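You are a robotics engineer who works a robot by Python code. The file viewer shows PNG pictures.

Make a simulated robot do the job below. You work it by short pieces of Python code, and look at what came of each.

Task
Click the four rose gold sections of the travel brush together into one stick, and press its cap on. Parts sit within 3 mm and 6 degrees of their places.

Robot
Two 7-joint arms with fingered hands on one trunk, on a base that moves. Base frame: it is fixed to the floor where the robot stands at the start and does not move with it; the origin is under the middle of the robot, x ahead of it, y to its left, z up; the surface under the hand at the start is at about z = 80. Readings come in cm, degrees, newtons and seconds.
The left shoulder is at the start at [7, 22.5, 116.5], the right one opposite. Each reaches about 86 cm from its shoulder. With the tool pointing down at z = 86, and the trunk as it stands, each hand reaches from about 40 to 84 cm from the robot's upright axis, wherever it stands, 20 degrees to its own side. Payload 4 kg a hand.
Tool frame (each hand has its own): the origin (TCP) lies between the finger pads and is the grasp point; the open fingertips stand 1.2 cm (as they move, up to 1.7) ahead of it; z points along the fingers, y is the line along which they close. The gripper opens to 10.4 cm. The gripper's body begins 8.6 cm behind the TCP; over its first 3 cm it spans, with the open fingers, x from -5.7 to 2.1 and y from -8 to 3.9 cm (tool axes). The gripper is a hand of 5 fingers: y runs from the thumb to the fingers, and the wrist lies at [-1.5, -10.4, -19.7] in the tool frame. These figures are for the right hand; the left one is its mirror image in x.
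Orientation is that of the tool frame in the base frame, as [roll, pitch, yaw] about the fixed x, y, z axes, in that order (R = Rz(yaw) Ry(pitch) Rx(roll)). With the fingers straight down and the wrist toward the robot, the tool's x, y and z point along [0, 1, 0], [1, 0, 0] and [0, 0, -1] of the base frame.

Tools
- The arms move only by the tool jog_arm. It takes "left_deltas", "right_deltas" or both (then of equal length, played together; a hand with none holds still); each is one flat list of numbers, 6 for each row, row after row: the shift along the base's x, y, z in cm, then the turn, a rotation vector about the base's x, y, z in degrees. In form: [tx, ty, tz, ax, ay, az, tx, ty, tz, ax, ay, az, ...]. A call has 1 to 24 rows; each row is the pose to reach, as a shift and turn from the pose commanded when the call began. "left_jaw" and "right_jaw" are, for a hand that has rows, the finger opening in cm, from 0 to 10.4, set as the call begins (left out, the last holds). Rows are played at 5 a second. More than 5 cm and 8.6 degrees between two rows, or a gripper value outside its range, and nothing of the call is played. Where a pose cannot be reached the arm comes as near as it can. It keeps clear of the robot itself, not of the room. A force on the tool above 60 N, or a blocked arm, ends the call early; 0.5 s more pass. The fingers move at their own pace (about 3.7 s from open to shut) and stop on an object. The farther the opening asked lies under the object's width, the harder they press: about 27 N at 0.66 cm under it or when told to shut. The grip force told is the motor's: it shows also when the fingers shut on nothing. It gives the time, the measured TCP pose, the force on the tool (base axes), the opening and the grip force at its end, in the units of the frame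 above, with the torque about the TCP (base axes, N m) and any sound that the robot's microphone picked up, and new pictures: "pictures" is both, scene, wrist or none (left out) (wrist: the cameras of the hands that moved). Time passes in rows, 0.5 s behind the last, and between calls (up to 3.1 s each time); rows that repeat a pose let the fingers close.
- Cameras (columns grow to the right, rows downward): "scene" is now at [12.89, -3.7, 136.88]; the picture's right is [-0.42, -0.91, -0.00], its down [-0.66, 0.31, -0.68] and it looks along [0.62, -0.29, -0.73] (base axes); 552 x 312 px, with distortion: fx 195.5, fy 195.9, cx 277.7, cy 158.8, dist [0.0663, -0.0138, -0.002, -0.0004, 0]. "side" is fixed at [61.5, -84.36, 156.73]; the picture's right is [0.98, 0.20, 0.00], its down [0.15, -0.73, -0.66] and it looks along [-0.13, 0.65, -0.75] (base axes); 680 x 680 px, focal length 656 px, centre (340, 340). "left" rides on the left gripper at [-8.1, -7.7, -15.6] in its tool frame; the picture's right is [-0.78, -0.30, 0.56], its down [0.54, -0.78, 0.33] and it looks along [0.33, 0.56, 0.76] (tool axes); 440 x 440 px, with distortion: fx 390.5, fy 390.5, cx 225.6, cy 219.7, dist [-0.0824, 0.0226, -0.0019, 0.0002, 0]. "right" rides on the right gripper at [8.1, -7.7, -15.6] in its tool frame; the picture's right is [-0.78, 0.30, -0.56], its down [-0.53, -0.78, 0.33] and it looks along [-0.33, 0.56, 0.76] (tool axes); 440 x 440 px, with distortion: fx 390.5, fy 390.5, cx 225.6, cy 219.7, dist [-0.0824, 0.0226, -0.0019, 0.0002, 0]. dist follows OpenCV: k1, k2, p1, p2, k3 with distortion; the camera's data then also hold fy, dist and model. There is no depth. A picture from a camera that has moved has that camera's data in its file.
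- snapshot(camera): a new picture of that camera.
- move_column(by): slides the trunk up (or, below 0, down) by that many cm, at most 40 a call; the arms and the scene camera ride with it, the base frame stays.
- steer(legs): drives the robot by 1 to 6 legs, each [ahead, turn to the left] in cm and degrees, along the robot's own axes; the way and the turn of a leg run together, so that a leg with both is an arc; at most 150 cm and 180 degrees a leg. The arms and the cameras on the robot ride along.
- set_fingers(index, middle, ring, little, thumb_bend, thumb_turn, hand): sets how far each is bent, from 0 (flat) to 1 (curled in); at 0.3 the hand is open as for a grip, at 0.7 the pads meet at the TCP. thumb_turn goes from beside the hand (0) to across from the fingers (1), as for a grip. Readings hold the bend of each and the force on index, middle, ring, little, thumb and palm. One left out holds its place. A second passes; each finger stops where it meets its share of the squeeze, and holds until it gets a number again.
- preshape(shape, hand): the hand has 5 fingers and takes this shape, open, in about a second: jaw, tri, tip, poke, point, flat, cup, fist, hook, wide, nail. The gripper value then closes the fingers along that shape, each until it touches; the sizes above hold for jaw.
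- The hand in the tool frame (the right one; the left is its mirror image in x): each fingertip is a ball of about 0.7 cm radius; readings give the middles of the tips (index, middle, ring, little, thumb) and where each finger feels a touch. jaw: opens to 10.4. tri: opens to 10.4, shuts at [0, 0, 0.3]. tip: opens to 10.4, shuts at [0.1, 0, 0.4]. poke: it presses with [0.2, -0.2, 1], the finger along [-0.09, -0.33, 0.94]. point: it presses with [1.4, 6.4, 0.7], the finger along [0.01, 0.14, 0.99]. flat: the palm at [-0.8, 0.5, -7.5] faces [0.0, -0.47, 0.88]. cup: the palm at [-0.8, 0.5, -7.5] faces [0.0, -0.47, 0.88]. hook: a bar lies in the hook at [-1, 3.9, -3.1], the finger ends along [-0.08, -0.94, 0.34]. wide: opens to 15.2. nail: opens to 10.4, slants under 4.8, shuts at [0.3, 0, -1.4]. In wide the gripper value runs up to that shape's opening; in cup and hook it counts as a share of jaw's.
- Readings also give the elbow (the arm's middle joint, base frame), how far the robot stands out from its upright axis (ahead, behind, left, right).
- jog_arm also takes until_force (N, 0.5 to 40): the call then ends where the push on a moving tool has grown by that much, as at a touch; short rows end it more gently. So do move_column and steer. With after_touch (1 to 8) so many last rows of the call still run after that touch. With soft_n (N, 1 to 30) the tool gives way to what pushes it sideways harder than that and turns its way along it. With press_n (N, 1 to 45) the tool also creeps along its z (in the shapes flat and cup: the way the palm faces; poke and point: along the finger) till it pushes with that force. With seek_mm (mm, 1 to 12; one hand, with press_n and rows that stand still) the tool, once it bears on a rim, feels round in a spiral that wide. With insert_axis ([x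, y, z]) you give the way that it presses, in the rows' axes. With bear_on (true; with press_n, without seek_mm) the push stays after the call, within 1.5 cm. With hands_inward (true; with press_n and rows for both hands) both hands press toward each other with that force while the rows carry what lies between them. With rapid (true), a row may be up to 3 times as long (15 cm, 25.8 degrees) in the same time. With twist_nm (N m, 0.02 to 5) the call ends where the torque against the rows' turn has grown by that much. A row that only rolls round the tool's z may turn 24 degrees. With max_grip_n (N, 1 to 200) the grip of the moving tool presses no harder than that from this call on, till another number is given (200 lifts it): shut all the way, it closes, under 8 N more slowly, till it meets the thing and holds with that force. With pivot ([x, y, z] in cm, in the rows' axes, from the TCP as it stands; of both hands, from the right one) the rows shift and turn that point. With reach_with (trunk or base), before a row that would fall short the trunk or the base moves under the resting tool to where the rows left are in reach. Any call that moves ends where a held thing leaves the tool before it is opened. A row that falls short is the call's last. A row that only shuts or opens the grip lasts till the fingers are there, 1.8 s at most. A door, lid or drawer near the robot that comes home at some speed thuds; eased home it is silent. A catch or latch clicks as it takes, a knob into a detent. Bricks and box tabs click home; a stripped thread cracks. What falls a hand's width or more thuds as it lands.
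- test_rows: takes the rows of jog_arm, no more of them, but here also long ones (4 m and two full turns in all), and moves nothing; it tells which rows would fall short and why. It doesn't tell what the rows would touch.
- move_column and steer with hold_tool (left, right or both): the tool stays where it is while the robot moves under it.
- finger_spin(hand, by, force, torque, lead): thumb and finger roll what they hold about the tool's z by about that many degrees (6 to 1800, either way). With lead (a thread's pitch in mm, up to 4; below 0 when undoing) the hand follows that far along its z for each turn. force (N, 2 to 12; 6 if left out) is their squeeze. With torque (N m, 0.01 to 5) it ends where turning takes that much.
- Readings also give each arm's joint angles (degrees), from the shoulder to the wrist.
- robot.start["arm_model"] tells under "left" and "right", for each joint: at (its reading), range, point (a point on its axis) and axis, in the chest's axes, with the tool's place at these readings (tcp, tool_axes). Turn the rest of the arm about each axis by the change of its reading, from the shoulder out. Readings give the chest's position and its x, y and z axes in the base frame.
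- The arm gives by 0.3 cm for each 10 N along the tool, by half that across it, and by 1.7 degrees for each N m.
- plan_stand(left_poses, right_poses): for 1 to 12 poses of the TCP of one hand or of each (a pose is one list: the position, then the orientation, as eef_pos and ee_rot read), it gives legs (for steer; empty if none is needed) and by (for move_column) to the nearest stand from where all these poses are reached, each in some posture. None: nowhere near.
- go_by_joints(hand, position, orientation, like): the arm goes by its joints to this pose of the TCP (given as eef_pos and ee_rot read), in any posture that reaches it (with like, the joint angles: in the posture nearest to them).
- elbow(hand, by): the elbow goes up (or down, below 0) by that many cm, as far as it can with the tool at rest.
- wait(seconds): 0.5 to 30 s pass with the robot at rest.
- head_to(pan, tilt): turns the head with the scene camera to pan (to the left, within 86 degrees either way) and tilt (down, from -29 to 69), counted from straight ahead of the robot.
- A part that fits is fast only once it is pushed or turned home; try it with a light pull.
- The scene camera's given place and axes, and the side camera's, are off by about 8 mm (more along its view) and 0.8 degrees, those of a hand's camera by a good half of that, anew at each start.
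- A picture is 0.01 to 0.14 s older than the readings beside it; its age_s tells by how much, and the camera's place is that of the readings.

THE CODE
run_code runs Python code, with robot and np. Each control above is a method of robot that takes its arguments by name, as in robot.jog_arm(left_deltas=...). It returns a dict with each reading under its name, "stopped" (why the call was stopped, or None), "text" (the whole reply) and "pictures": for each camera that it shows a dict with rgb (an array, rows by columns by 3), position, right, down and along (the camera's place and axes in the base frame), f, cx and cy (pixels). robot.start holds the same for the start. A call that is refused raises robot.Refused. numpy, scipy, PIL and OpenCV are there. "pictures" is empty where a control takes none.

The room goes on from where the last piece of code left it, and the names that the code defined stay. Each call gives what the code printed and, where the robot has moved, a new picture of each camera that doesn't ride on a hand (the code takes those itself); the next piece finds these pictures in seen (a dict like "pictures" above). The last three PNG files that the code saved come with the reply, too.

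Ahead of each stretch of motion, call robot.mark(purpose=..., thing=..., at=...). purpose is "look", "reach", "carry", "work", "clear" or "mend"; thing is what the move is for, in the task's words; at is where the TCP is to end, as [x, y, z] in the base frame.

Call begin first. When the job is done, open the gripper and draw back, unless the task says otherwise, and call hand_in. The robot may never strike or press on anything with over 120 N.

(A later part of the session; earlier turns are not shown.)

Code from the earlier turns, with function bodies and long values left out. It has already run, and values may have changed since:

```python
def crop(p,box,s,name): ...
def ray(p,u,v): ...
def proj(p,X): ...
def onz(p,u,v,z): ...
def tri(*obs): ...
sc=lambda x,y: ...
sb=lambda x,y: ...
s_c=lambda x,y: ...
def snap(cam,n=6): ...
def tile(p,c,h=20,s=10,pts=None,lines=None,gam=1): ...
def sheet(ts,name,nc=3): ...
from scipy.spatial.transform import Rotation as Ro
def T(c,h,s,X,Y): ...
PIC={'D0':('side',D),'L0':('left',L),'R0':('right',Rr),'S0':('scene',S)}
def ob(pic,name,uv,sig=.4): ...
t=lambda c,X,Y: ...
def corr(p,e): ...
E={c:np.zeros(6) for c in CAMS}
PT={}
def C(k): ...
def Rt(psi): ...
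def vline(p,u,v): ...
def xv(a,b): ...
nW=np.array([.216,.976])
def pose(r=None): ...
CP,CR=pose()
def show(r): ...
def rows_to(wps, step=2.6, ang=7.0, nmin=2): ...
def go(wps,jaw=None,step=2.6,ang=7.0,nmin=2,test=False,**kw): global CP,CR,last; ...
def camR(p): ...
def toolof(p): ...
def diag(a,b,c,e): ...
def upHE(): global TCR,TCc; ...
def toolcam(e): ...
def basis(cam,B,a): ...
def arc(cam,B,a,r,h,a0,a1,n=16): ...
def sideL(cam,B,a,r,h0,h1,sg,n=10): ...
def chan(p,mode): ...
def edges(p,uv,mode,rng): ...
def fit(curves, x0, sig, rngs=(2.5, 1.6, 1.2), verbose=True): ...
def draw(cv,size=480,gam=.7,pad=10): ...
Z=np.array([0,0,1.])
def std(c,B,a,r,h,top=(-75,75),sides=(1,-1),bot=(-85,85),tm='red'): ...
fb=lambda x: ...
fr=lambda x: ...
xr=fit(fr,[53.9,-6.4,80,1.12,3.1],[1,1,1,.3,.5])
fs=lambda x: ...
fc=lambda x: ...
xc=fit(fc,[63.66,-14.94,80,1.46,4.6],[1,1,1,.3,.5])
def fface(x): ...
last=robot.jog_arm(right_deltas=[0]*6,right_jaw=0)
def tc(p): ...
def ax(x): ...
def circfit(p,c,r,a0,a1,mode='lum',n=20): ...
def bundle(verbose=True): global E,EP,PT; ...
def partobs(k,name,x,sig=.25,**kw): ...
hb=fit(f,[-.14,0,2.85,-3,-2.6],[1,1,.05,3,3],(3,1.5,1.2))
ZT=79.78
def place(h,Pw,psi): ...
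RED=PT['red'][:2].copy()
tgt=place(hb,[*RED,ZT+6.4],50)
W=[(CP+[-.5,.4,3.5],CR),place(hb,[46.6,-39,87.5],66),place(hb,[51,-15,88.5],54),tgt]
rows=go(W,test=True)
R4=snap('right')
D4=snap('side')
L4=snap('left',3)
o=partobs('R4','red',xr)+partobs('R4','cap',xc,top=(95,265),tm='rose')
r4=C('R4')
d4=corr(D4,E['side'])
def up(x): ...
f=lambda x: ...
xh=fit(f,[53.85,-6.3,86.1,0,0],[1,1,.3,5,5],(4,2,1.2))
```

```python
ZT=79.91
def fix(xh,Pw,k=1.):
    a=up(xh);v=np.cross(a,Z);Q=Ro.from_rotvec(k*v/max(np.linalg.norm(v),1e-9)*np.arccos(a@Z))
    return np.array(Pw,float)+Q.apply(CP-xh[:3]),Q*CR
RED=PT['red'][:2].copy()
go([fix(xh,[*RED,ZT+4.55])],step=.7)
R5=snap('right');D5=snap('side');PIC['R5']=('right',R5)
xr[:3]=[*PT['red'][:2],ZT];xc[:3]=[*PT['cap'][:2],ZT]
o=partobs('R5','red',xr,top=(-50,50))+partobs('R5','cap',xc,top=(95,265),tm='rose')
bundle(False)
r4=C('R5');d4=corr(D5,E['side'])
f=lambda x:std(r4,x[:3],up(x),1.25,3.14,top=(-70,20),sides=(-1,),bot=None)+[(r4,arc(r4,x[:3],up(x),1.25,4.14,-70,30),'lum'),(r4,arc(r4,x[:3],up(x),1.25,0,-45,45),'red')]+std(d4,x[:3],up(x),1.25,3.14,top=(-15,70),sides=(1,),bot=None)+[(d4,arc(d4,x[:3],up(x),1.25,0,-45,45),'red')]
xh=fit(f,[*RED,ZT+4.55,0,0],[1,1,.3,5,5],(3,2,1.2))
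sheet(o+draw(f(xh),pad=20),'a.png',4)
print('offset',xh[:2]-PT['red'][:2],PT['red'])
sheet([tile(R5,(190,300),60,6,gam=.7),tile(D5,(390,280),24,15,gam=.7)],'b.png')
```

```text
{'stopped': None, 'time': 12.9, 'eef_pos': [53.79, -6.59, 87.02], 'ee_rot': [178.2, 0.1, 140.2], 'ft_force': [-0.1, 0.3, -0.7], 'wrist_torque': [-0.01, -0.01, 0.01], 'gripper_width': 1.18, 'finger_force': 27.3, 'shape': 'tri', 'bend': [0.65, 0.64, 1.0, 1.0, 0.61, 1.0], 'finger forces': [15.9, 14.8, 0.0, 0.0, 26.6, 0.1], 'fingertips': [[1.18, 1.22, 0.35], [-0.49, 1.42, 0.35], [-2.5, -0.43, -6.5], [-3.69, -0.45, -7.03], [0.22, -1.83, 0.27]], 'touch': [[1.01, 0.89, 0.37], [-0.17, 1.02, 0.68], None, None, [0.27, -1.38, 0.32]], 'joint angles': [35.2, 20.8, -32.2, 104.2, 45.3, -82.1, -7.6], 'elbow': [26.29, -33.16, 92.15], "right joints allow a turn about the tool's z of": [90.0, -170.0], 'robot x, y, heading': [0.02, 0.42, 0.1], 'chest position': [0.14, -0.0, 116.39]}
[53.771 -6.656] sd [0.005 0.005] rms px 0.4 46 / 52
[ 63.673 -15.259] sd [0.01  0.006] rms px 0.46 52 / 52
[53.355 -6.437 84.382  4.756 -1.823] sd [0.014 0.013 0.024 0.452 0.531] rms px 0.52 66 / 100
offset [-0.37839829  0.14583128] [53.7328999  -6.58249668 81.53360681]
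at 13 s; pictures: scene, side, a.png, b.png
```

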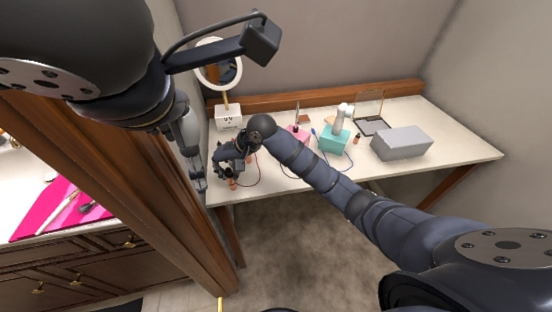

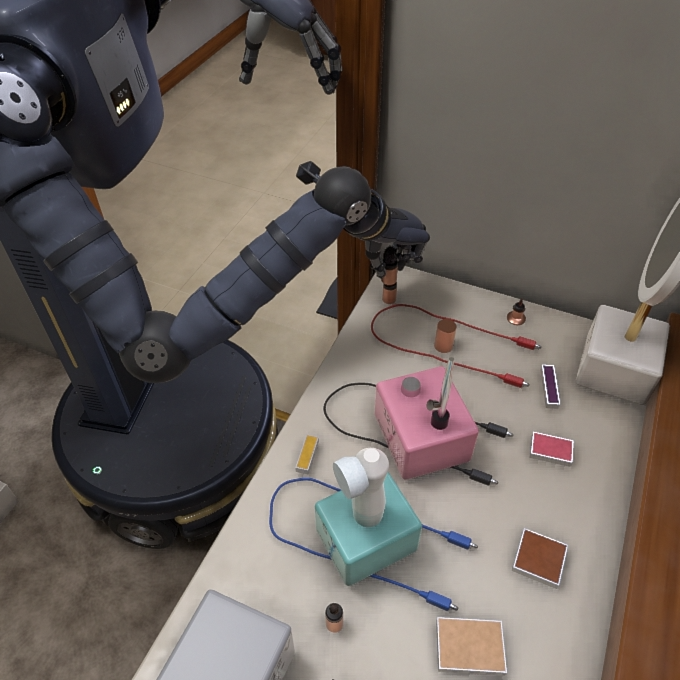

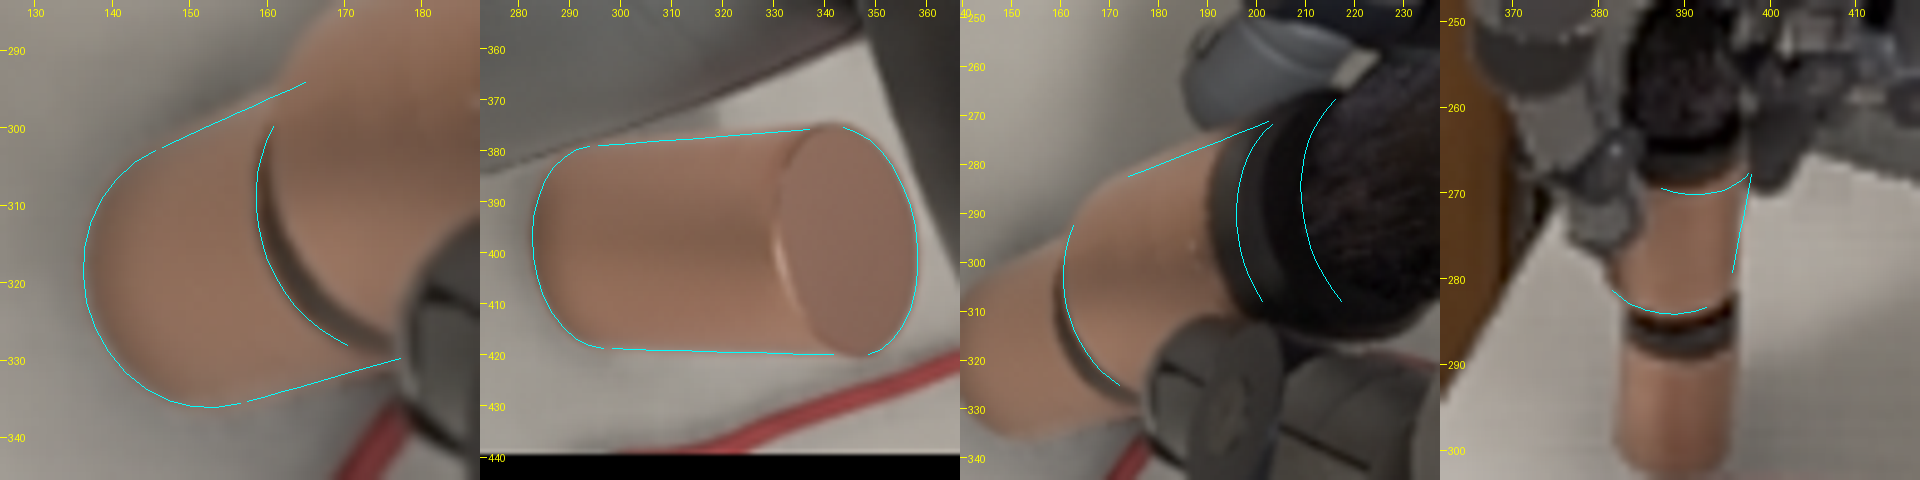

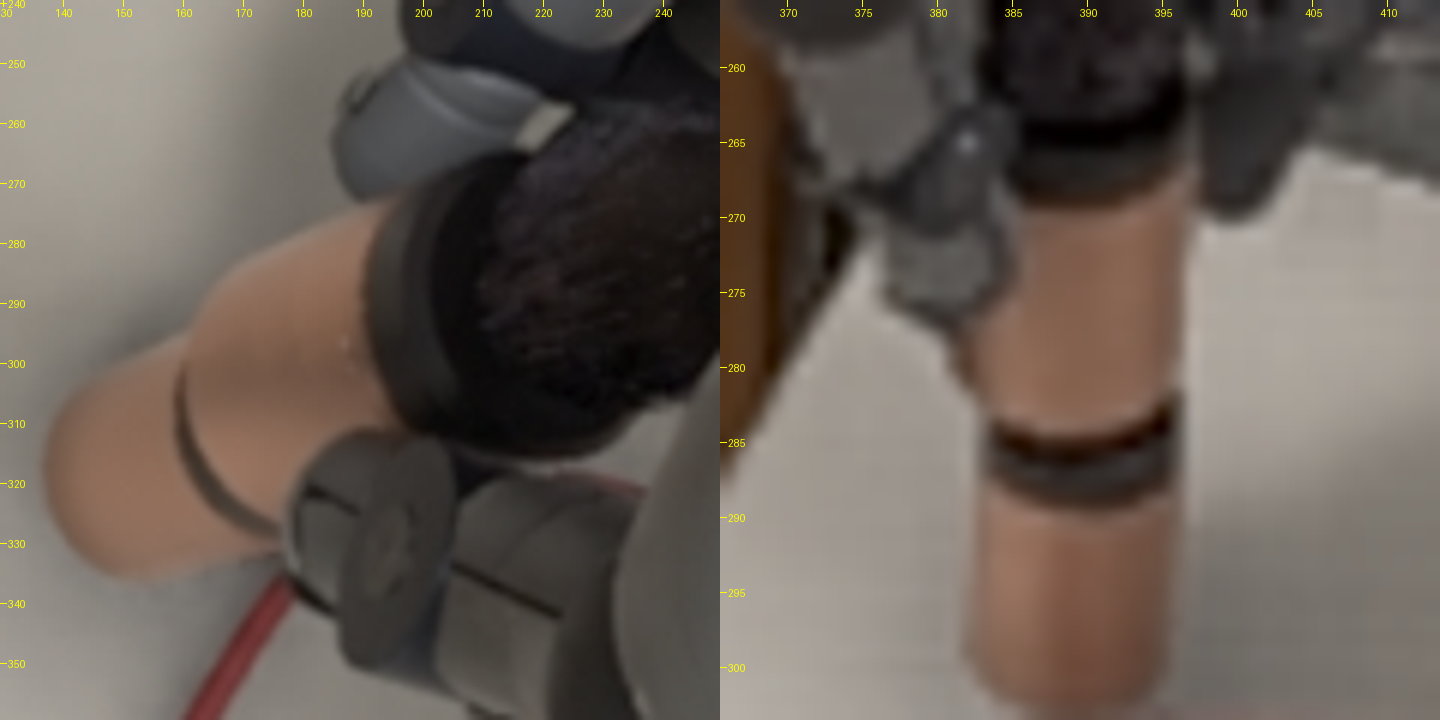

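```python
xh=fit(f,[53.42,-6.4,84.4,0,0],[1,1,.3,5,5],(3,2,1.2))
print('offset',xh[:2]-PT['red'][:2],PT['red'])
def toolC(k):
    c=C(k);t_=toolcam(E['right']);R=camR(c)*camR(t_).inv();return c['position']-R.apply(t_['position']),R
def intool(k,x):
    p,R=toolC(k);b=R.inv().apply(x[:3]-p);a=-R.inv().apply(up(x));return np.r_[b,np.degrees(np.arctan(a[:2]/a[2]))]
print(toolC('R4')[0],toolC('R5')[0],CP,CR.as_euler('xyz',degrees=True),toolC('R5')[1].as_euler('xyz',degrees=True))
print(intool('R4',np.array([53.702,-6.184,86.369,2.162,-1.708])+[-.02,-.06,.05,0,0]),intool('R5',xh))
q=[robot.snapshot(camera='right')['pictures']['right'] for i in range(4)];print([a['age_s'] for a in q])
sheet(draw(f(xh),pad=20)+[tile(a,(200,300),60,4,gam=.7) for a in q],'a.png',3)
```

```text
[53.464 -6.458 84.302 -0.839 -0.017] sd [0.01  0.008 0.014 0.125 0.227] rms px 0.29 84 / 100
offset [-0.26887421  0.12445606] [53.7328999  -6.58249668 81.53360681]
[53.96034273 -6.27288969 89.11932548] [53.7361138  -6.47787864 87.05636639] [53.75311799 -6.6247245  87.11438932] [178.12041155   0.25475594 140.04081891] [178.03907839   0.21375829 140.21948186]
[ 0.10955495 -0.25755672  2.70032021  0.1561723  -2.22138147] [ 0.232069   -0.25298773  2.74681061 -0.41974554 -1.41093298]
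[0.035, 0.035, 0.035, 0.035]
at 13 s; pictures: a.png
```

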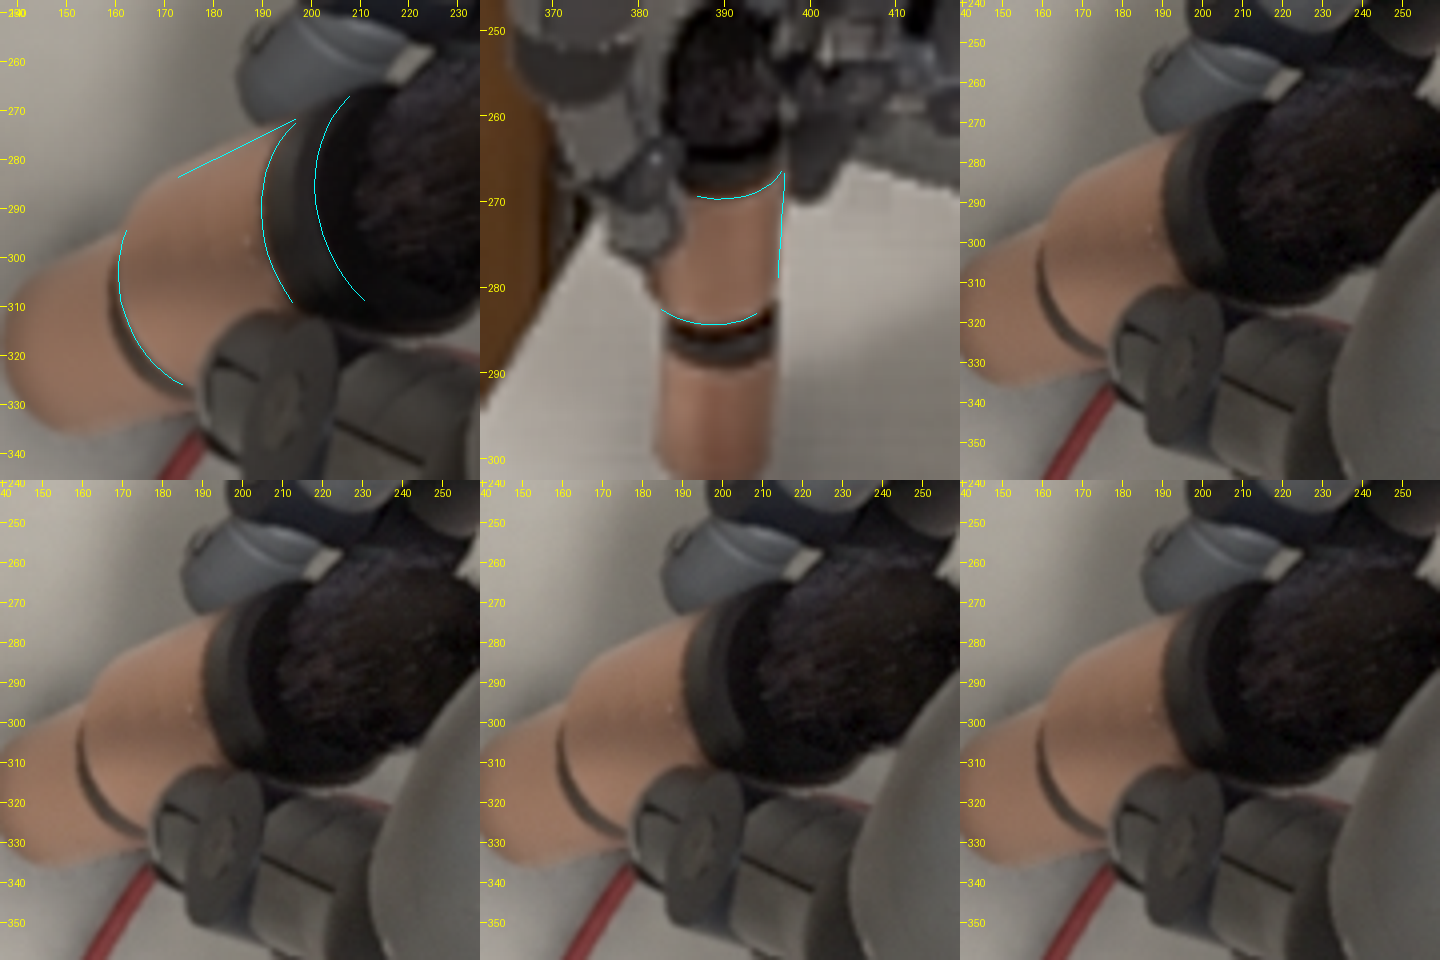

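```python
ZT=PT['red'][2]-1.57;RED=PT['red'][:2].copy()
go([fix(xh,[*RED,ZT+4.2],.5)],step=.7)
def heldcv(x,r4,d4): return std(r4,x[:3],up(x),1.25,3.14,top=(-70,20),sides=(-1,),bot=None)+[(r4,arc(r4,x[:3],up(x),1.25,4.14,-70,30),'lum'),(r4,arc(r4,x[:3],up(x),1.25,0,-88,-50,8),'rose')]+std(d4,x[:3],up(x),1.25,3.14,top=(-15,70),sides=(1,),bot=None)+[(d4,arc(d4,x[:3],up(x),1.25,0,-45,45),'red')]
R6=snap('right');D6=snap('side');PIC['R6']=('right',R6)
xr[:3]=[*PT['red'][:2],ZT];xc[:3]=[*PT['cap'][:2],ZT]
o=partobs('R6','red',xr,top=None)+partobs('R6','cap',xc,top=(95,265),tm='rose')
bundle(False)
r4=C('R6');d4=corr(D6,E['side']);f=lambda x:heldcv(x,r4,d4)
xh=fit(f,[*RED,ZT+4.2,0,0],[1,1,.3,5,5],(4,2,1.2))
print('offset',xh[:2]-PT['red'][:2],PT['red'],intool('R6',xh),toolC('R6')[0],CP)
sheet(o+draw(f(xh),pad=20),'a.png',4)
```

```text
{'stopped': None, 'time': 14.1, 'eef_pos': [54.11, -6.65, 87.08], 'ee_rot': [178.2, -0.4, 140.2], 'ft_force': [-0.4, -0.3, -0.1], 'wrist_torque': [-0.02, 0.01, 0.0], 'gripper_width': 1.2, 'finger_force': 26.9, 'shape': 'tri', 'bend': [0.64, 0.67, 1.0, 1.0, 0.62, 0.98], 'finger forces': [15.1, 8.7, 0.1, 0.0, 24.9, 0.0], 'fingertips': [[1.15, 1.32, 0.39], [-0.9, 1.14, 0.3], [-2.5, -0.43, -6.5], [-3.69, -0.45, -7.03], [0.71, -1.82, 0.29]], 'touch': [[1.09, 0.97, 0.36], [-0.61, 0.8, 0.55], None, None, [0.57, -1.26, 0.28]], 'joint angles': [35.6, 20.8, -32.0, 103.2, 46.1, -82.1, -8.0], 'elbow': [26.48, -33.31, 92.34], "right joints allow a turn about the tool's z of": [90.0, -170.0], 'robot x, y, heading': [0.02, 0.42, 0.1], 'chest position': [0.13, -0.01, 116.39]}
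[53.701 -6.669] sd [0.007 0.006] rms px 0.36 30 / 36
[ 63.49  -15.171] sd [0.007 0.005] rms px 0.38 50 / 52
[53.64  -6.652 84.353 -0.433  2.641] sd [0.02  0.01  0.013 0.303 0.219] rms px 0.33 79 / 92
offset [-0.084599   -0.04199134] [53.72486671 -6.61020486 81.53809785] [ 0.27494329 -0.31458245  2.71261695 -2.40150917 -3.48478661] [54.01432125 -6.65996062 87.0720346 ] [54.04256979 -6.74875364 86.97416934]
at 14 s; pictures: scene, side, a.png
```

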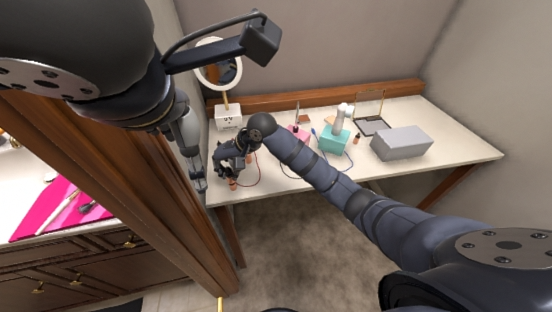

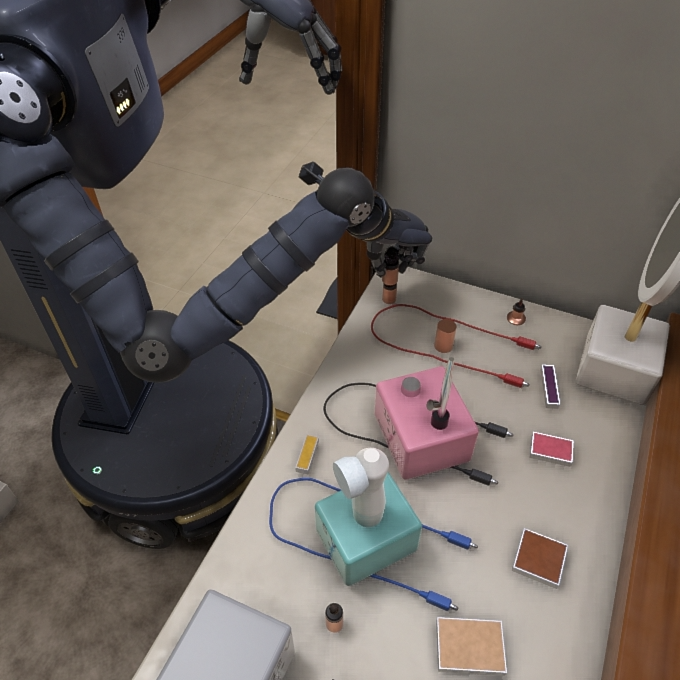

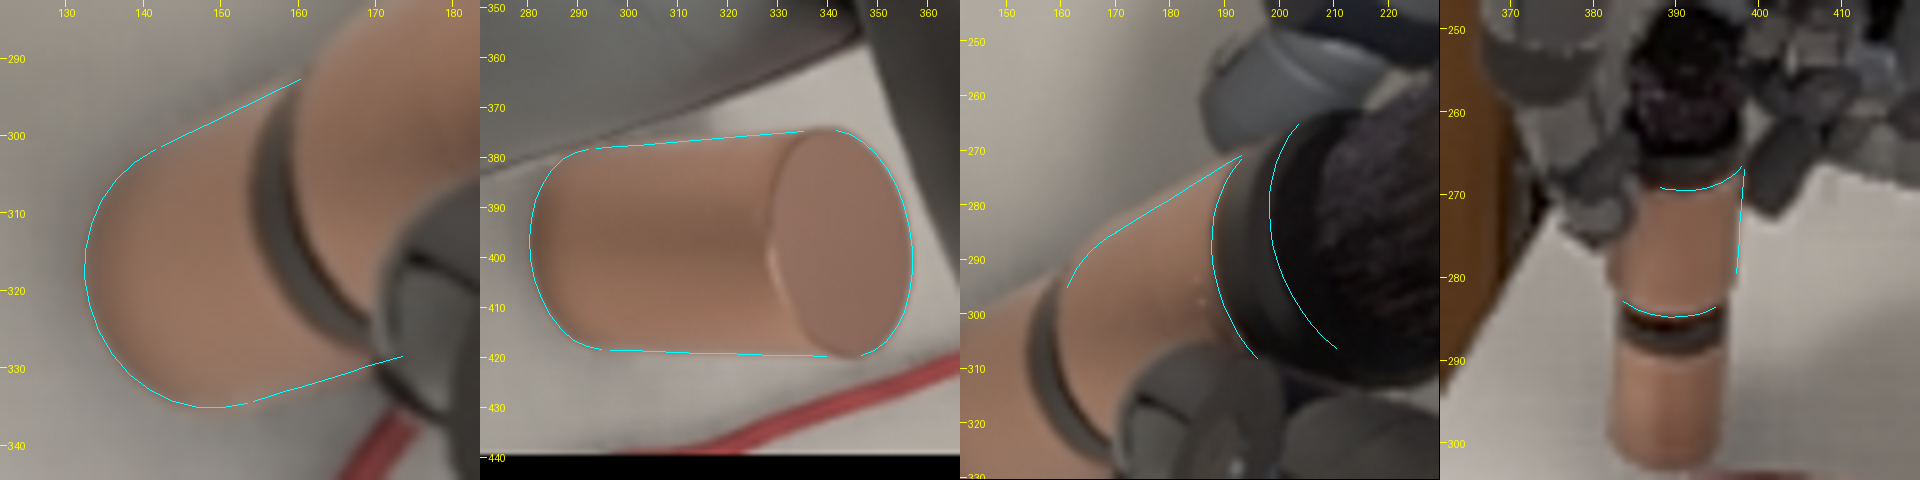

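```python
robot.mark(purpose='work',thing='click the widest section onto the red-tipped section',at=[54.1,-6.7,85.7])
RED=PT['red'][:2].copy()
def rowsabs(L): return np.concatenate([np.r_[p-CP,(R*CR.inv()).as_rotvec(degrees=True)] for p,R in L]).tolist()
def play(L,**kw):
    global last,CP,CR
    last=robot.jog_arm(right_deltas=rowsabs(L),**kw)
    if last['stopped'] or 'press_n' in kw: CP,CR=pose()
    else: CP,CR=np.array(L[-1][0]),L[-1][1]
    show(last)
play([fix(xh,[*RED,ZT+h],.6) for h in (4.3,4.05,3.8,3.55,3.3)],until_force=4)
R7=snap('right');D7=snap('side')
sheet([tile(R7,(190,300),60,6,gam=.7),tile(D7,(390,280),24,15,gam=.7)],'b.png')
```

```text
{'stopped': None, 'time': 15.4, 'eef_pos': [54.24, -6.79, 85.92], 'ee_rot': [177.4, -1.2, 140.2], 'ft_force': [-1.0, -0.1, 1.2], 'wrist_torque': [0.01, -0.01, -0.02], 'gripper_width': 1.19, 'finger_force': 26.7, 'shape': 'tri', 'bend': [0.64, 0.66, 1.0, 1.0, 0.61, 1.0], 'finger forces': [13.9, 13.1, 0.0, 0.1, 26.7, 0.1], 'fingertips': [[1.19, 1.24, 0.37], [-0.96, 1.29, 0.46], [-2.5, -0.43, -6.5], [-3.69, -0.45, -7.03], [0.25, -1.65, 0.4]], 'touch': [[0.83, 0.99, 0.43], [-0.7, 0.82, 0.38], None, None, [0.18, -1.35, 0.26]], 'joint angles': [34.3, 20.9, -31.7, 102.1, 46.5, -79.8, -9.3], 'elbow': [25.96, -33.41, 91.87], "right joints allow a turn about the tool's z of": [100.0, -170.0], 'robot x, y, heading': [0.02, 0.42, 0.1], 'chest position': [0.13, -0.01, 116.39]}
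at 16 s; pictures: scene, side, b.png
```

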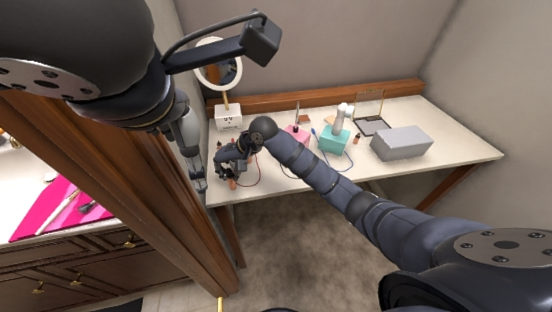

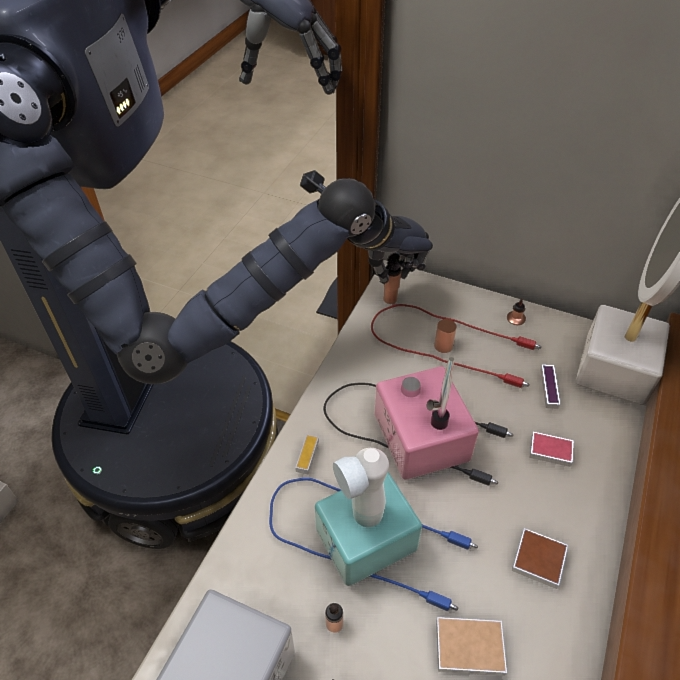

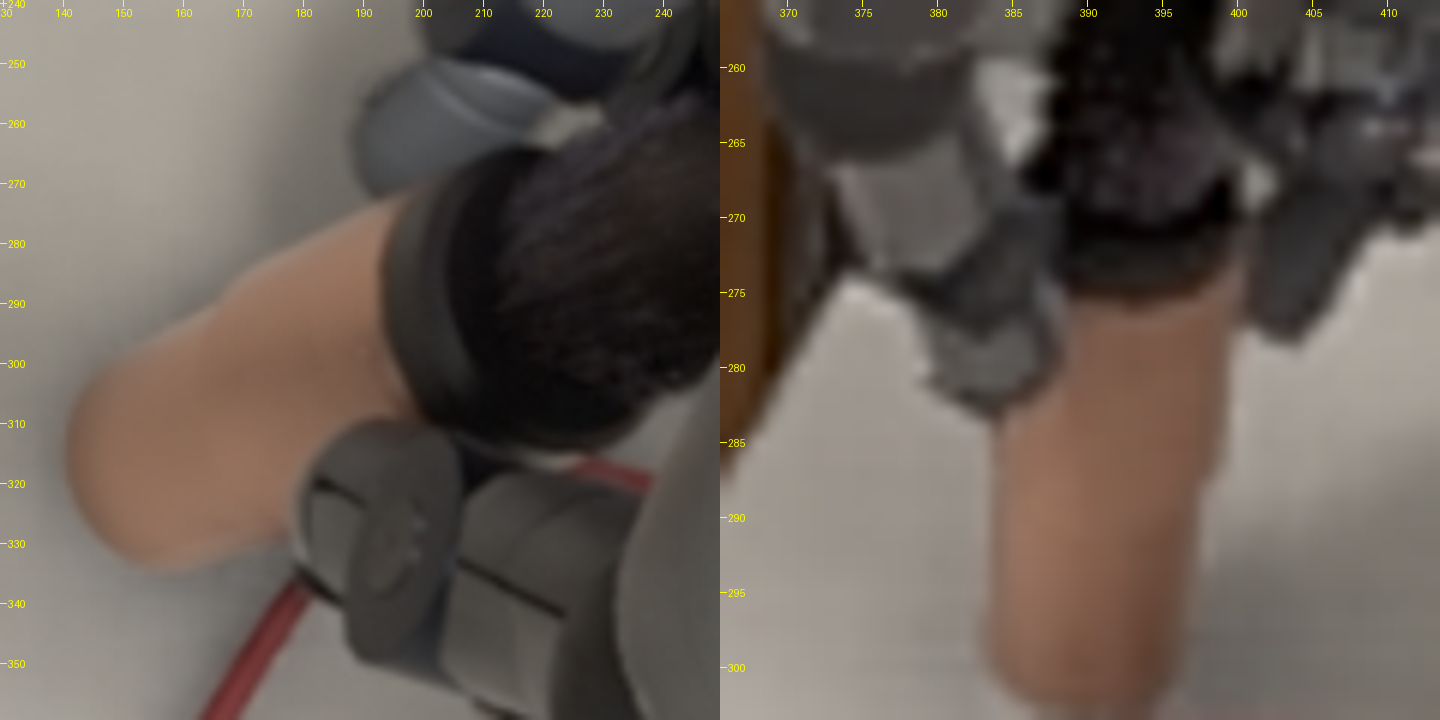

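```python
PIC['R7']=('right',R7);xc[:3]=[*PT['cap'][:2],ZT];o=partobs('R7','cap',xc,top=(95,265),tm='rose');bundle(False)
r4=C('R7');d4=corr(D7,E['side'])
def topcv(x,r4,d4): return std(r4,x[:3],up(x),1.25,3.14,top=(-70,20),sides=(-1,),bot=None)+[(r4,arc(r4,x[:3],up(x),1.25,4.14,-70,30),'lum')]+std(d4,x[:3],up(x),1.25,3.14,top=(-15,70),sides=(1,),bot=None)
f=lambda x:topcv(x,r4,d4)
xh=fit(f,[RED[0]+.3,RED[1],ZT+3.25,1,0],[1,1,.3,5,5],(4,2,1.2))
g=lambda x:std(r4,x[:3],up(x),1.09,2.9,top=None)+std(d4,x[:3],up(x),1.09,2.9,top=None)
xl=fit(g,[RED[0]+.1,RED[1],ZT,1,0],[1,1,.3,5,5],(4,2,1.2))
sheet(draw(f(xh)+g(xl)),'a.png')
dxy=np.r_[xl[:2]-(xh[:3]+up(xh)*2.5)[:2],0];print('lean to take out',dxy)
dxy=np.clip(dxy*.7,-.2,.2)
play([(CP+dxy*min(1,(i+1)/2)+[0,0,-.1*(i+1)],CR) for i in range(10)],until_force=14)
print(last['text'][:300])
```

```text
[ 63.627 -15.268] sd [0.009 0.006] rms px 0.43 40 / 52
[54.032 -6.673 83.26   0.06   0.59 ] sd [0.021 0.012 0.019 0.335 0.288] rms px 0.37 59 / 68
[53.912 -6.593 80.053  0.703 -2.044] sd [0.014 0.008 0.022 0.823 0.417] rms px 0.24 69 / 72
lean to take out [-0.12255888  0.05435945  0.        ]
{'stopped': None, 'time': 18.0, 'eef_pos': [54.07, -6.84, 85.76], 'ee_rot': [176.8, -1.1, 140.2], 'ft_force': [-2.1, 1.8, 12.4], 'wrist_torque': [-0.02, 0.01, -0.08], 'gripper_width': 1.3, 'finger_force': 26.7, 'shape': 'tri', 'bend': [0.64, 0.65, 1.0, 1.0, 0.61, 1.0], 'finger forces': [15.6, 16.5, 0.0, 0.0, 27.9, 0.0], 'fingertips': [[0.9, 1.42, 0.39], [-0.98, 1.28, 0.38], [-2.5, -0.43, -6.5], [-3.69, -0.45, -7.03], [0.0, -1.76, 0.3]], 'touch': [[0.58, 1.07, 0.38], [-0.67, 0.92, 0.4], None, None, [-0.02, -1.28, 0.31]], 'joint angles': [33.6, 21.1, -31.6, 102.4, 46.4, -78.9, -9.4], 'elbow': [25.69, -33.6, 91.42], "right joints allow a turn about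 the tool's z of": [100.0, -170.0], 'robot x, y, heading': [0.02, 0.42, 0.1], 'chest position': [-0.1, 0.05, 116.51], 'heard': 'snap'}
time: 18.0
left_eef_pos: [37.08, -1.34, 113.36]
left_ee_rot: [179.9, 0.0, 90.1]
left_ft_force: [0.0, 0.5, 0.2]
left_wrist_torque: [-0.01, -0.02, 0.02]
left_gripper_width: 10.37
left_finger_force: 0.1
left_shape: jaw
left_bend: [0.3, 0.3, 0.3, 0.3, 0.3, 0.97]
left_finger forces: [0.0, 0.0, 0.0, 0.1,
at 18 s; pictures: scene, side, a.png
```

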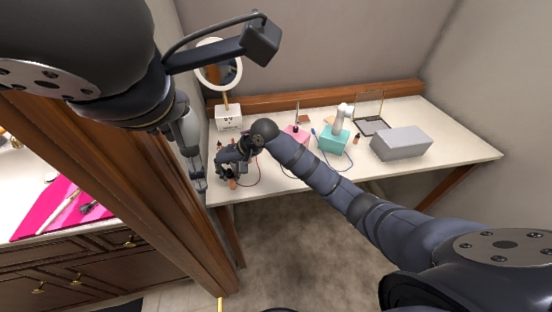

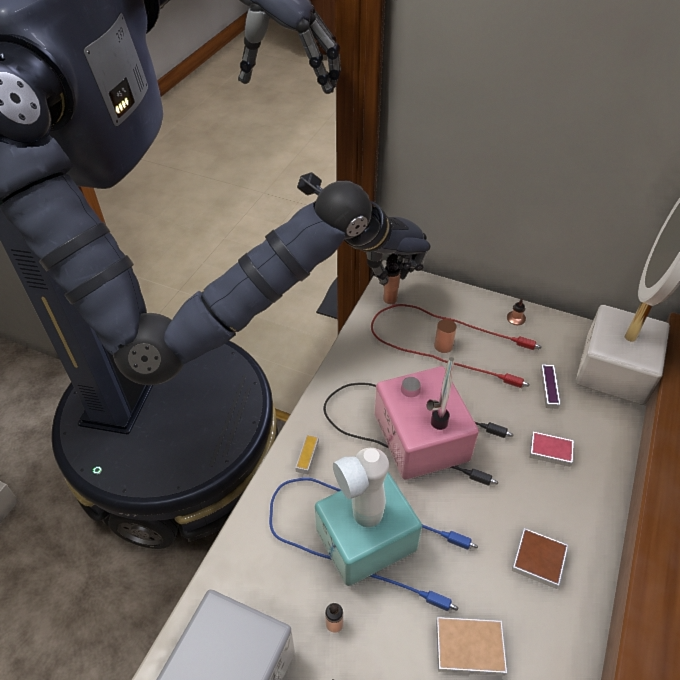

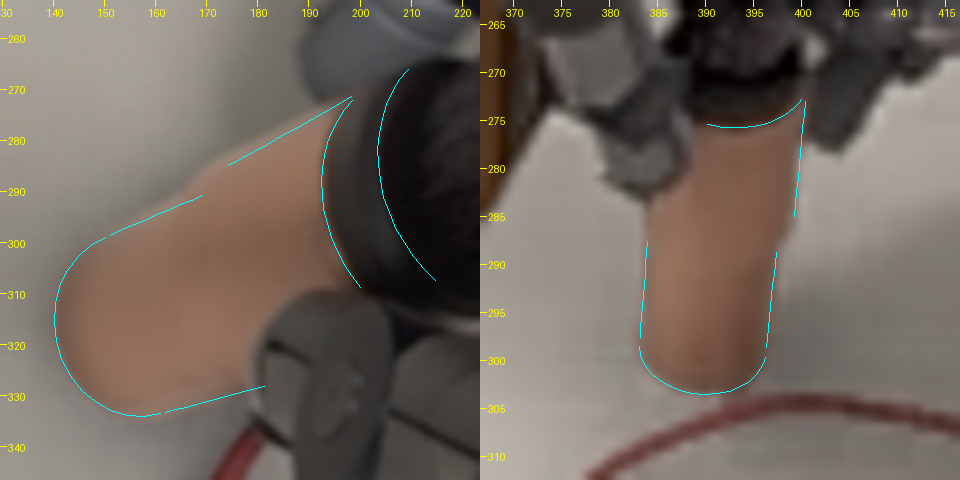

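```python
R8=snap('right');D8=snap('side')
PIC['R8']=('right',R8);o=partobs('R8','cap',xc,top=(95,265),tm='rose');bundle(False)
r4=C('R8');d4=corr(D8,E['side'])
def sh(x,h): return np.r_[x[:3]+up(x)*h,x[3:5]]
def st2(x,r4,d4): return topcv(sh(x,x[5]),r4,d4)+std(r4,x[:3],up(x),1.09,2.9,top=None)+std(d4,x[:3],up(x),1.09,2.9,top=None)
f=lambda x:st2(x,r4,d4)
x2=fit(f,[*xl[:2],ZT,0,0,3.1],[1,1,.3,5,5,.3],(4,2,1.2));o=draw(f(x2));print(intool('R8',x2))
robot.mark(purpose='carry',thing='two joined sections onto the small-brush section',at=[55.4,-59.3,88.9])
play([(CP+[0,0,h],CR) for h in(.5,1.0,1.8,2.8,3.5)],max_grip_n=16)
R9=snap('right');D9=snap('side')
PIC['R9']=('right',R9);partobs('R9','cap',xc,top=(95,265),tm='rose');bundle(False)
r4=C('R9');d4=corr(D9,E['side'])
def fromtool(k,h):
    p,R=toolC(k);a=R.apply(-ax(h[3:5]));return np.r_[p+R.apply(h[:3]),np.degrees(np.arctan(a[:2]/a[2]))]
x9=fit(f,[*fromtool('R9',intool('R8',x2)),x2[5]],[1,1,.3,5,5,.3],(5,3,1.2));print(intool('R9',x9))
sheet(o+draw(f(x9)),'a.png',4)
```

```text
[ 63.401 -15.262] sd [0.01  0.006] rms px 0.42 39 / 52
[53.897 -6.678 80.048 -0.35  -0.454  3.146] sd [0.011 0.008 0.022 0.139 0.137 0.029] rms px 0.43 122 / 140
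[-0.00854725 -0.3828598   5.65179111 -1.07697939 -2.73991799]
{'stopped': None, 'time': 19.5, 'eef_pos': [54.11, -6.61, 88.43], 'ee_rot': [177.4, -1.3, 140.2], 'ft_force': [-0.6, -0.7, -0.6], 'wrist_torque': [-0.05, 0.02, 0.01], 'gripper_width': 1.43, 'finger_force': 16.1, 'shape': 'tri', 'bend': [0.66, 0.65, 1.0, 1.0, 0.62, 1.0], 'finger forces': [10.3, 9.9, 0.1, 0.0, 16.4, 0.0], 'fingertips': [[0.87, 1.14, 0.4], [-0.87, 1.35, 0.43], [-2.5, -0.43, -6.5], [-3.69, -0.45, -7.03], [-0.23, -1.79, 0.33]], 'touch': [[0.62, 0.9, 0.39], [-0.77, 0.95, 0.46], None, None, [-0.24, -1.46, 0.28]], 'joint angles': [36.6, 20.9, -31.1, 103.8, 47.7, -83.0, -7.3], 'elbow': [27.09, -33.42, 92.36], "right joints allow a turn about the tool's z of": [90.0, -170.0], 'robot x, y, heading': [0.02, 0.42, 0.1], 'chest position': [0.08, 0.03, 116.47]}
[ 63.715 -15.28 ] sd [0.01  0.006] rms px 0.39 50 / 52
[53.861 -6.659 82.565  1.637 -1.754  3.116] sd [0.01  0.008 0.022 0.156 0.136 0.029] rms px 0.44 131 / 140
[-0.03390408 -0.37598772  5.87691517  1.0244226  -2.26583644]
at 19 s; pictures: scene, side, a.png
```

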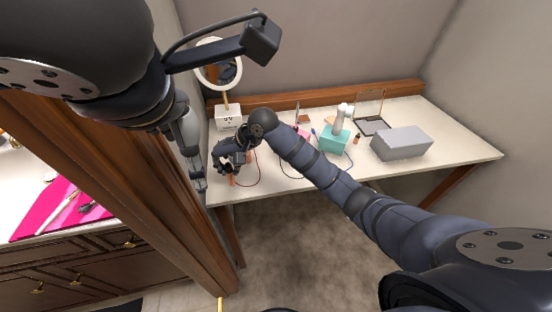

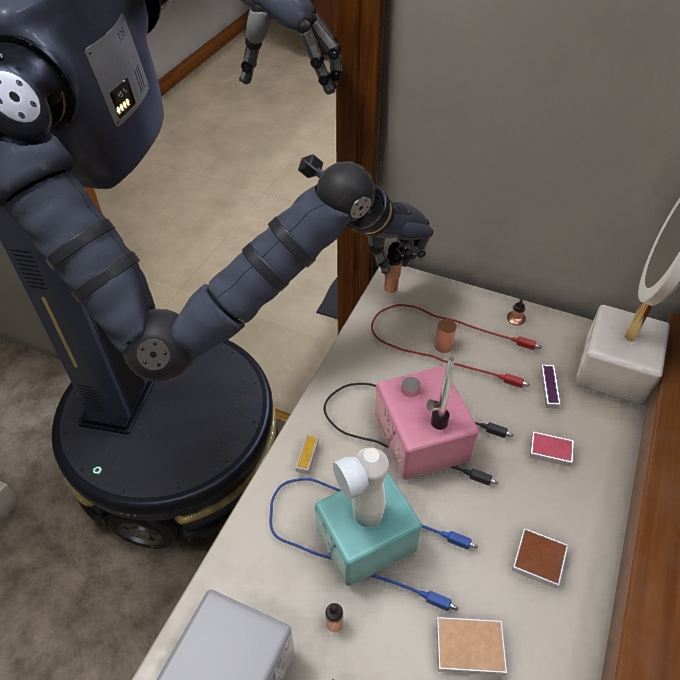

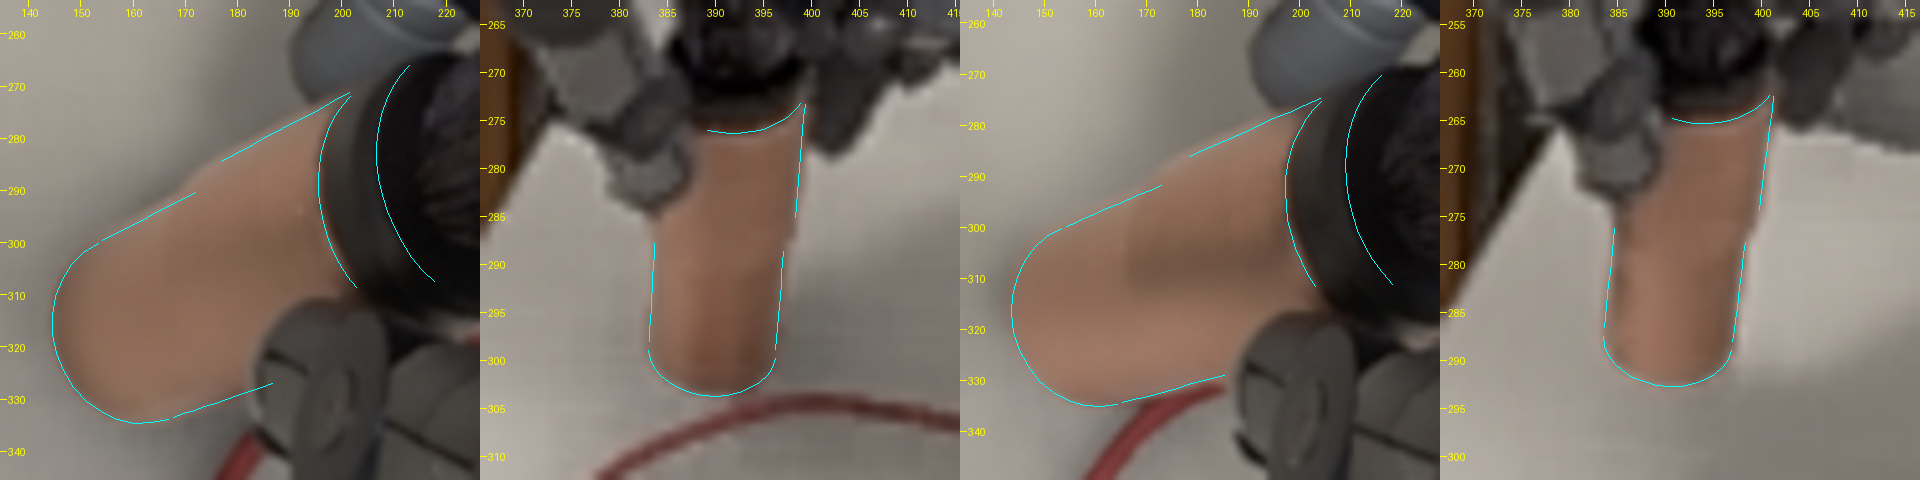

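```python
def lin(a,b,n): return np.linspace(a,b,n)
def handS(L=0,op=0):
    s=[]
    for x in(1.0,-1.0): s+=list(lin([x,1.3+op,.4,.8],[x,3+op*.8,-.6,1],3))+list(lin([x,3+op*.8,-.6,1],[x*1.2,4.4+op*.45,-3,1.1],3))+list(lin([x*1.2,4.4+op*.45,-3,1.1],[x*1.15,3.2,-7.8,1.25],4))
    s+=[[-2.7,2.8,-3.3,1],[-4.3,2.2,-4.2,1],[-4,.4,-3.7,.9],[-2.6,.3,-3.3,.9]]
    for x,y in((-4.4,1.9),(-2.7,2.7),(-1,2.8),(.9,2.6)): s+=list(lin([x,y,-7.7,1.4],[x*.85,-4.5,-12,1.6],6))
    s+=list(lin([0,-1.8-op,.3,.9],[0,-3.5-op*.7,-2,1.1],3))+list(lin([0,-3.5-op*.7,-2,1.1],[0,-3.5,-8,1.8],4))
    s+=list(lin([-1.5,-6.5,-14.5,3.8],[-1.5,-10.4,-19.7,4.5],3))+[[8.5,-8.4,-16.5,2.3],[5,-8,-16,1.2]]
    if L: s+=list(lin([0,0,0,1.3],[0,0,L-.6,1.2],8))
    return np.array(s,float)
def boxd(X,a,b,w,top):
    a,b=np.array(a),np.array(b);u=(b-a)/np.linalg.norm(b-a);v=np.array([u[1],-u[0]]);c=(a+b)/2+v*w/2
    q=np.stack([abs((X[:,:2]-c)@u)-np.linalg.norm(b-a)/2,abs((X[:,:2]-c)@v)-w/2,X[:,2]-top],1);return np.linalg.norm(np.maximum(q,0),axis=1)+np.minimum(q.max(1),0)
def segd(X,a,b,r):
    a,b=np.array(a),np.array(b);k=np.clip((X-a)@(b-a)/((b-a)@(b-a)),0,1);return np.linalg.norm(X-a-np.outer(k,b-a),axis=1)-r
OB={'teal':lambda X:boxd(X,[50.8,-48.8],[58.5,-42.6],8.2,87.1),'gray':lambda X:boxd(X,[42.3,-60.6],[52,-62.8],20,87.2),'pink':lambda X:boxd(X,[55.2,-30.1],[63.9,-25.4],11,87.2),
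 'face':lambda X:np.minimum(segd(X,[57.2,-48.8,86],[57.2,-48.8,98],2),segd(X,[55.3,-50.7,97.5],[56,-50,97.5],2.3)),'air':lambda X:segd(X,[63.9,-35,87],[63.9,-35,99.6],1),
 'wall':lambda X:15.7-X[:,:2]@nW,'mirror':lambda X:boxd(X,[88.5,-4],[94,-5.2],20,115),'cap':lambda X:segd(X,[63.55,-15.15,80],[63.55,-15.15,83.8],1.6)}
def clear(rows,L=0,op=0,skip=()):
    H=handS(L,op);m={}
    rr=np.vstack([np.zeros(6),rows]);rr=np.concatenate([lin(a,b,4) for a,b in zip(rr[:-1],rr[1:])])
    for r in rr:
        X=(Ro.from_rotvec(r[3:],degrees=True)*CR).apply(H[:,:3])+CP+r[:3]
        for k,fn in OB.items():
            if k not in skip:m[k]=min(m.get(k,99),round(float((fn(X)-H[:,3]).min()),1))
    print(m)
h2=intool('R9',x9);SM=PT['small'][:2].copy();print(SM,PT['small'],CP,toolC('R9')[0])
W=[place(h2,[51.5,-13,86],48),place(h2,[45.5,-40,89],33),place(h2,[45.6,-54,89.3],24),place(h2,[50.5,-59.2,89],20),place(h2,[*SM,ZT+6.3],20)]
rows=go(W,step=3.0,test=True);clear(rows,5.9);print((CP+rows[:,:3]).round(1)[-8:],np.linalg.norm(np.diff(rows[:,:3],axis=0),axis=1).max())
```

```text
[ 55.30162928 -59.25874775] [ 55.30162928 -59.25874775  81.54724741] [54.05324309 -6.74111647 88.37920366] [54.01431298 -6.64001508 88.45179034]
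23 every row is in reach
right fingertips at the last pose, as now bent (base frame): [[56.3, -57.8, 91.8], [57.1, -59.4, 91.9], [55.6, -61.5, 98.7], [55.9, -62.7, 99.2], [53.9, -60.0, 91.8]]
{'teal': 2.7, 'gray': 2.9, 'pink': 7.2, 'face': 2.0, 'air': 11.4, 'wall': 5.2, 'mirror': 26.9, 'cap': 9.3}
[[ 45.6 -49.2  95.1]
 [ 45.6 -52.   95.2]
 [ 45.8 -54.5  95.2]
 [ 47.6 -57.3  95.1]
 [ 50.1 -59.   94.9]
 [ 52.5 -59.1  94.2]
 [ 54.4 -59.1  92.8]
 [ 55.4 -59.1  92.1]] 3.247770245864018
at 19 s; pictures: scene, side
```

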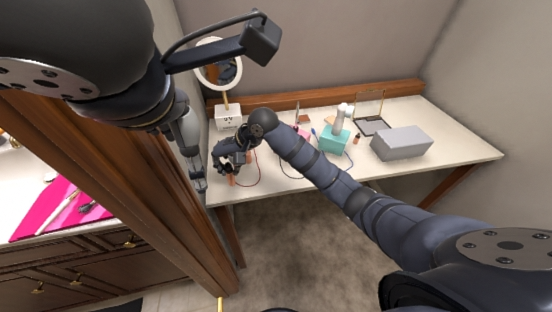

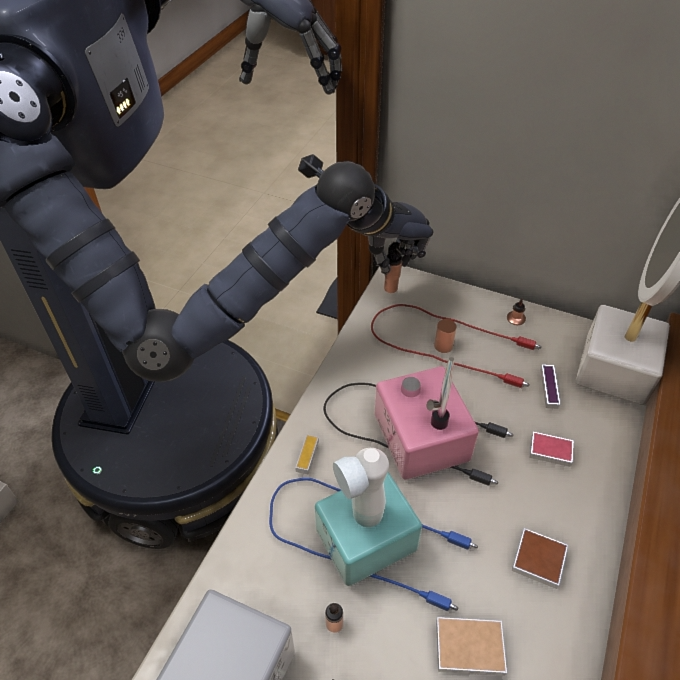

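```python
s_=C('S0');lid=onz(s_,353.5,119,80.5),onz(s_,380,115.5,80.5);print(lid)
OB['lid']=lambda X:boxd(X,lid[0][:2],lid[1][:2],1,95)
W=[place(h2,[51.5,-13,86],47),place(h2,[44.8,-40,89],28),place(h2,[45,-54.3,89.3],20),place(h2,[50.3,-59.6,89],17),place(h2,[*SM,ZT+6.2],17)]
rows=rows_to(W,3.0);clear(rows,5.9)
assert np.linalg.norm(lid[0][:2]-SM)>10
go(W,step=3.0)
R10=snap('right');D10=snap('side');S10=snap('scene',10)
sheet([tile(R10,(220,220),220,1.6),tile(R10,(160,315),60,6,gam=.7),tile(D10,(334,610),36,10,gam=.7),tile(S10,(360,130),20,18)],'b.png',2)
```

```text
(array([ 68.11048372, -68.88936518,  80.5       ]), array([ 65.1481397 , -81.91759807,  80.5       ]))
{'teal': 2.7, 'gray': 2.6, 'pink': 7.6, 'face': 2.6, 'air': 12.0, 'wall': 5.2, 'mirror': 26.9, 'cap': 9.3, 'lid': 9.6}
{'stopped': None, 'time': 24.6, 'eef_pos': [55.2, -59.05, 92.09], 'ee_rot': [177.8, 0.7, 107.0], 'ft_force': [0.3, 0.3, 0.3], 'wrist_torque': [0.01, -0.03, 0.04], 'gripper_width': 1.47, 'finger_force': 16.0, 'shape': 'tri', 'bend': [0.65, 0.65, 1.0, 1.0, 0.62, 1.0], 'finger forces': [10.6, 9.4, 0.0, 0.1, 15.6, 0.0], 'fingertips': [[0.73, 1.31, 0.4], [-0.84, 1.34, 0.37], [-2.5, -0.43, -6.5], [-3.69, -0.45, -7.03], [0.0, -1.93, 0.31]], 'touch': [[0.6, 0.89, 0.39], [-0.68, 1.04, 0.45], None, None, [0.01, -1.37, 0.31]], 'joint angles': [32.7, 56.6, 3.7, 64.9, 69.5, -78.7, -39.6], 'elbow': [18.66, -50.21, 102.13], "right joints allow a turn about the tool's z of": [170.0, -40.0], 'robot x, y, heading': [0.02, 0.42, 0.1], 'chest position': [0.06, -0.0, 116.48]}
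at 25 s; pictures: scene, side, b.png
```

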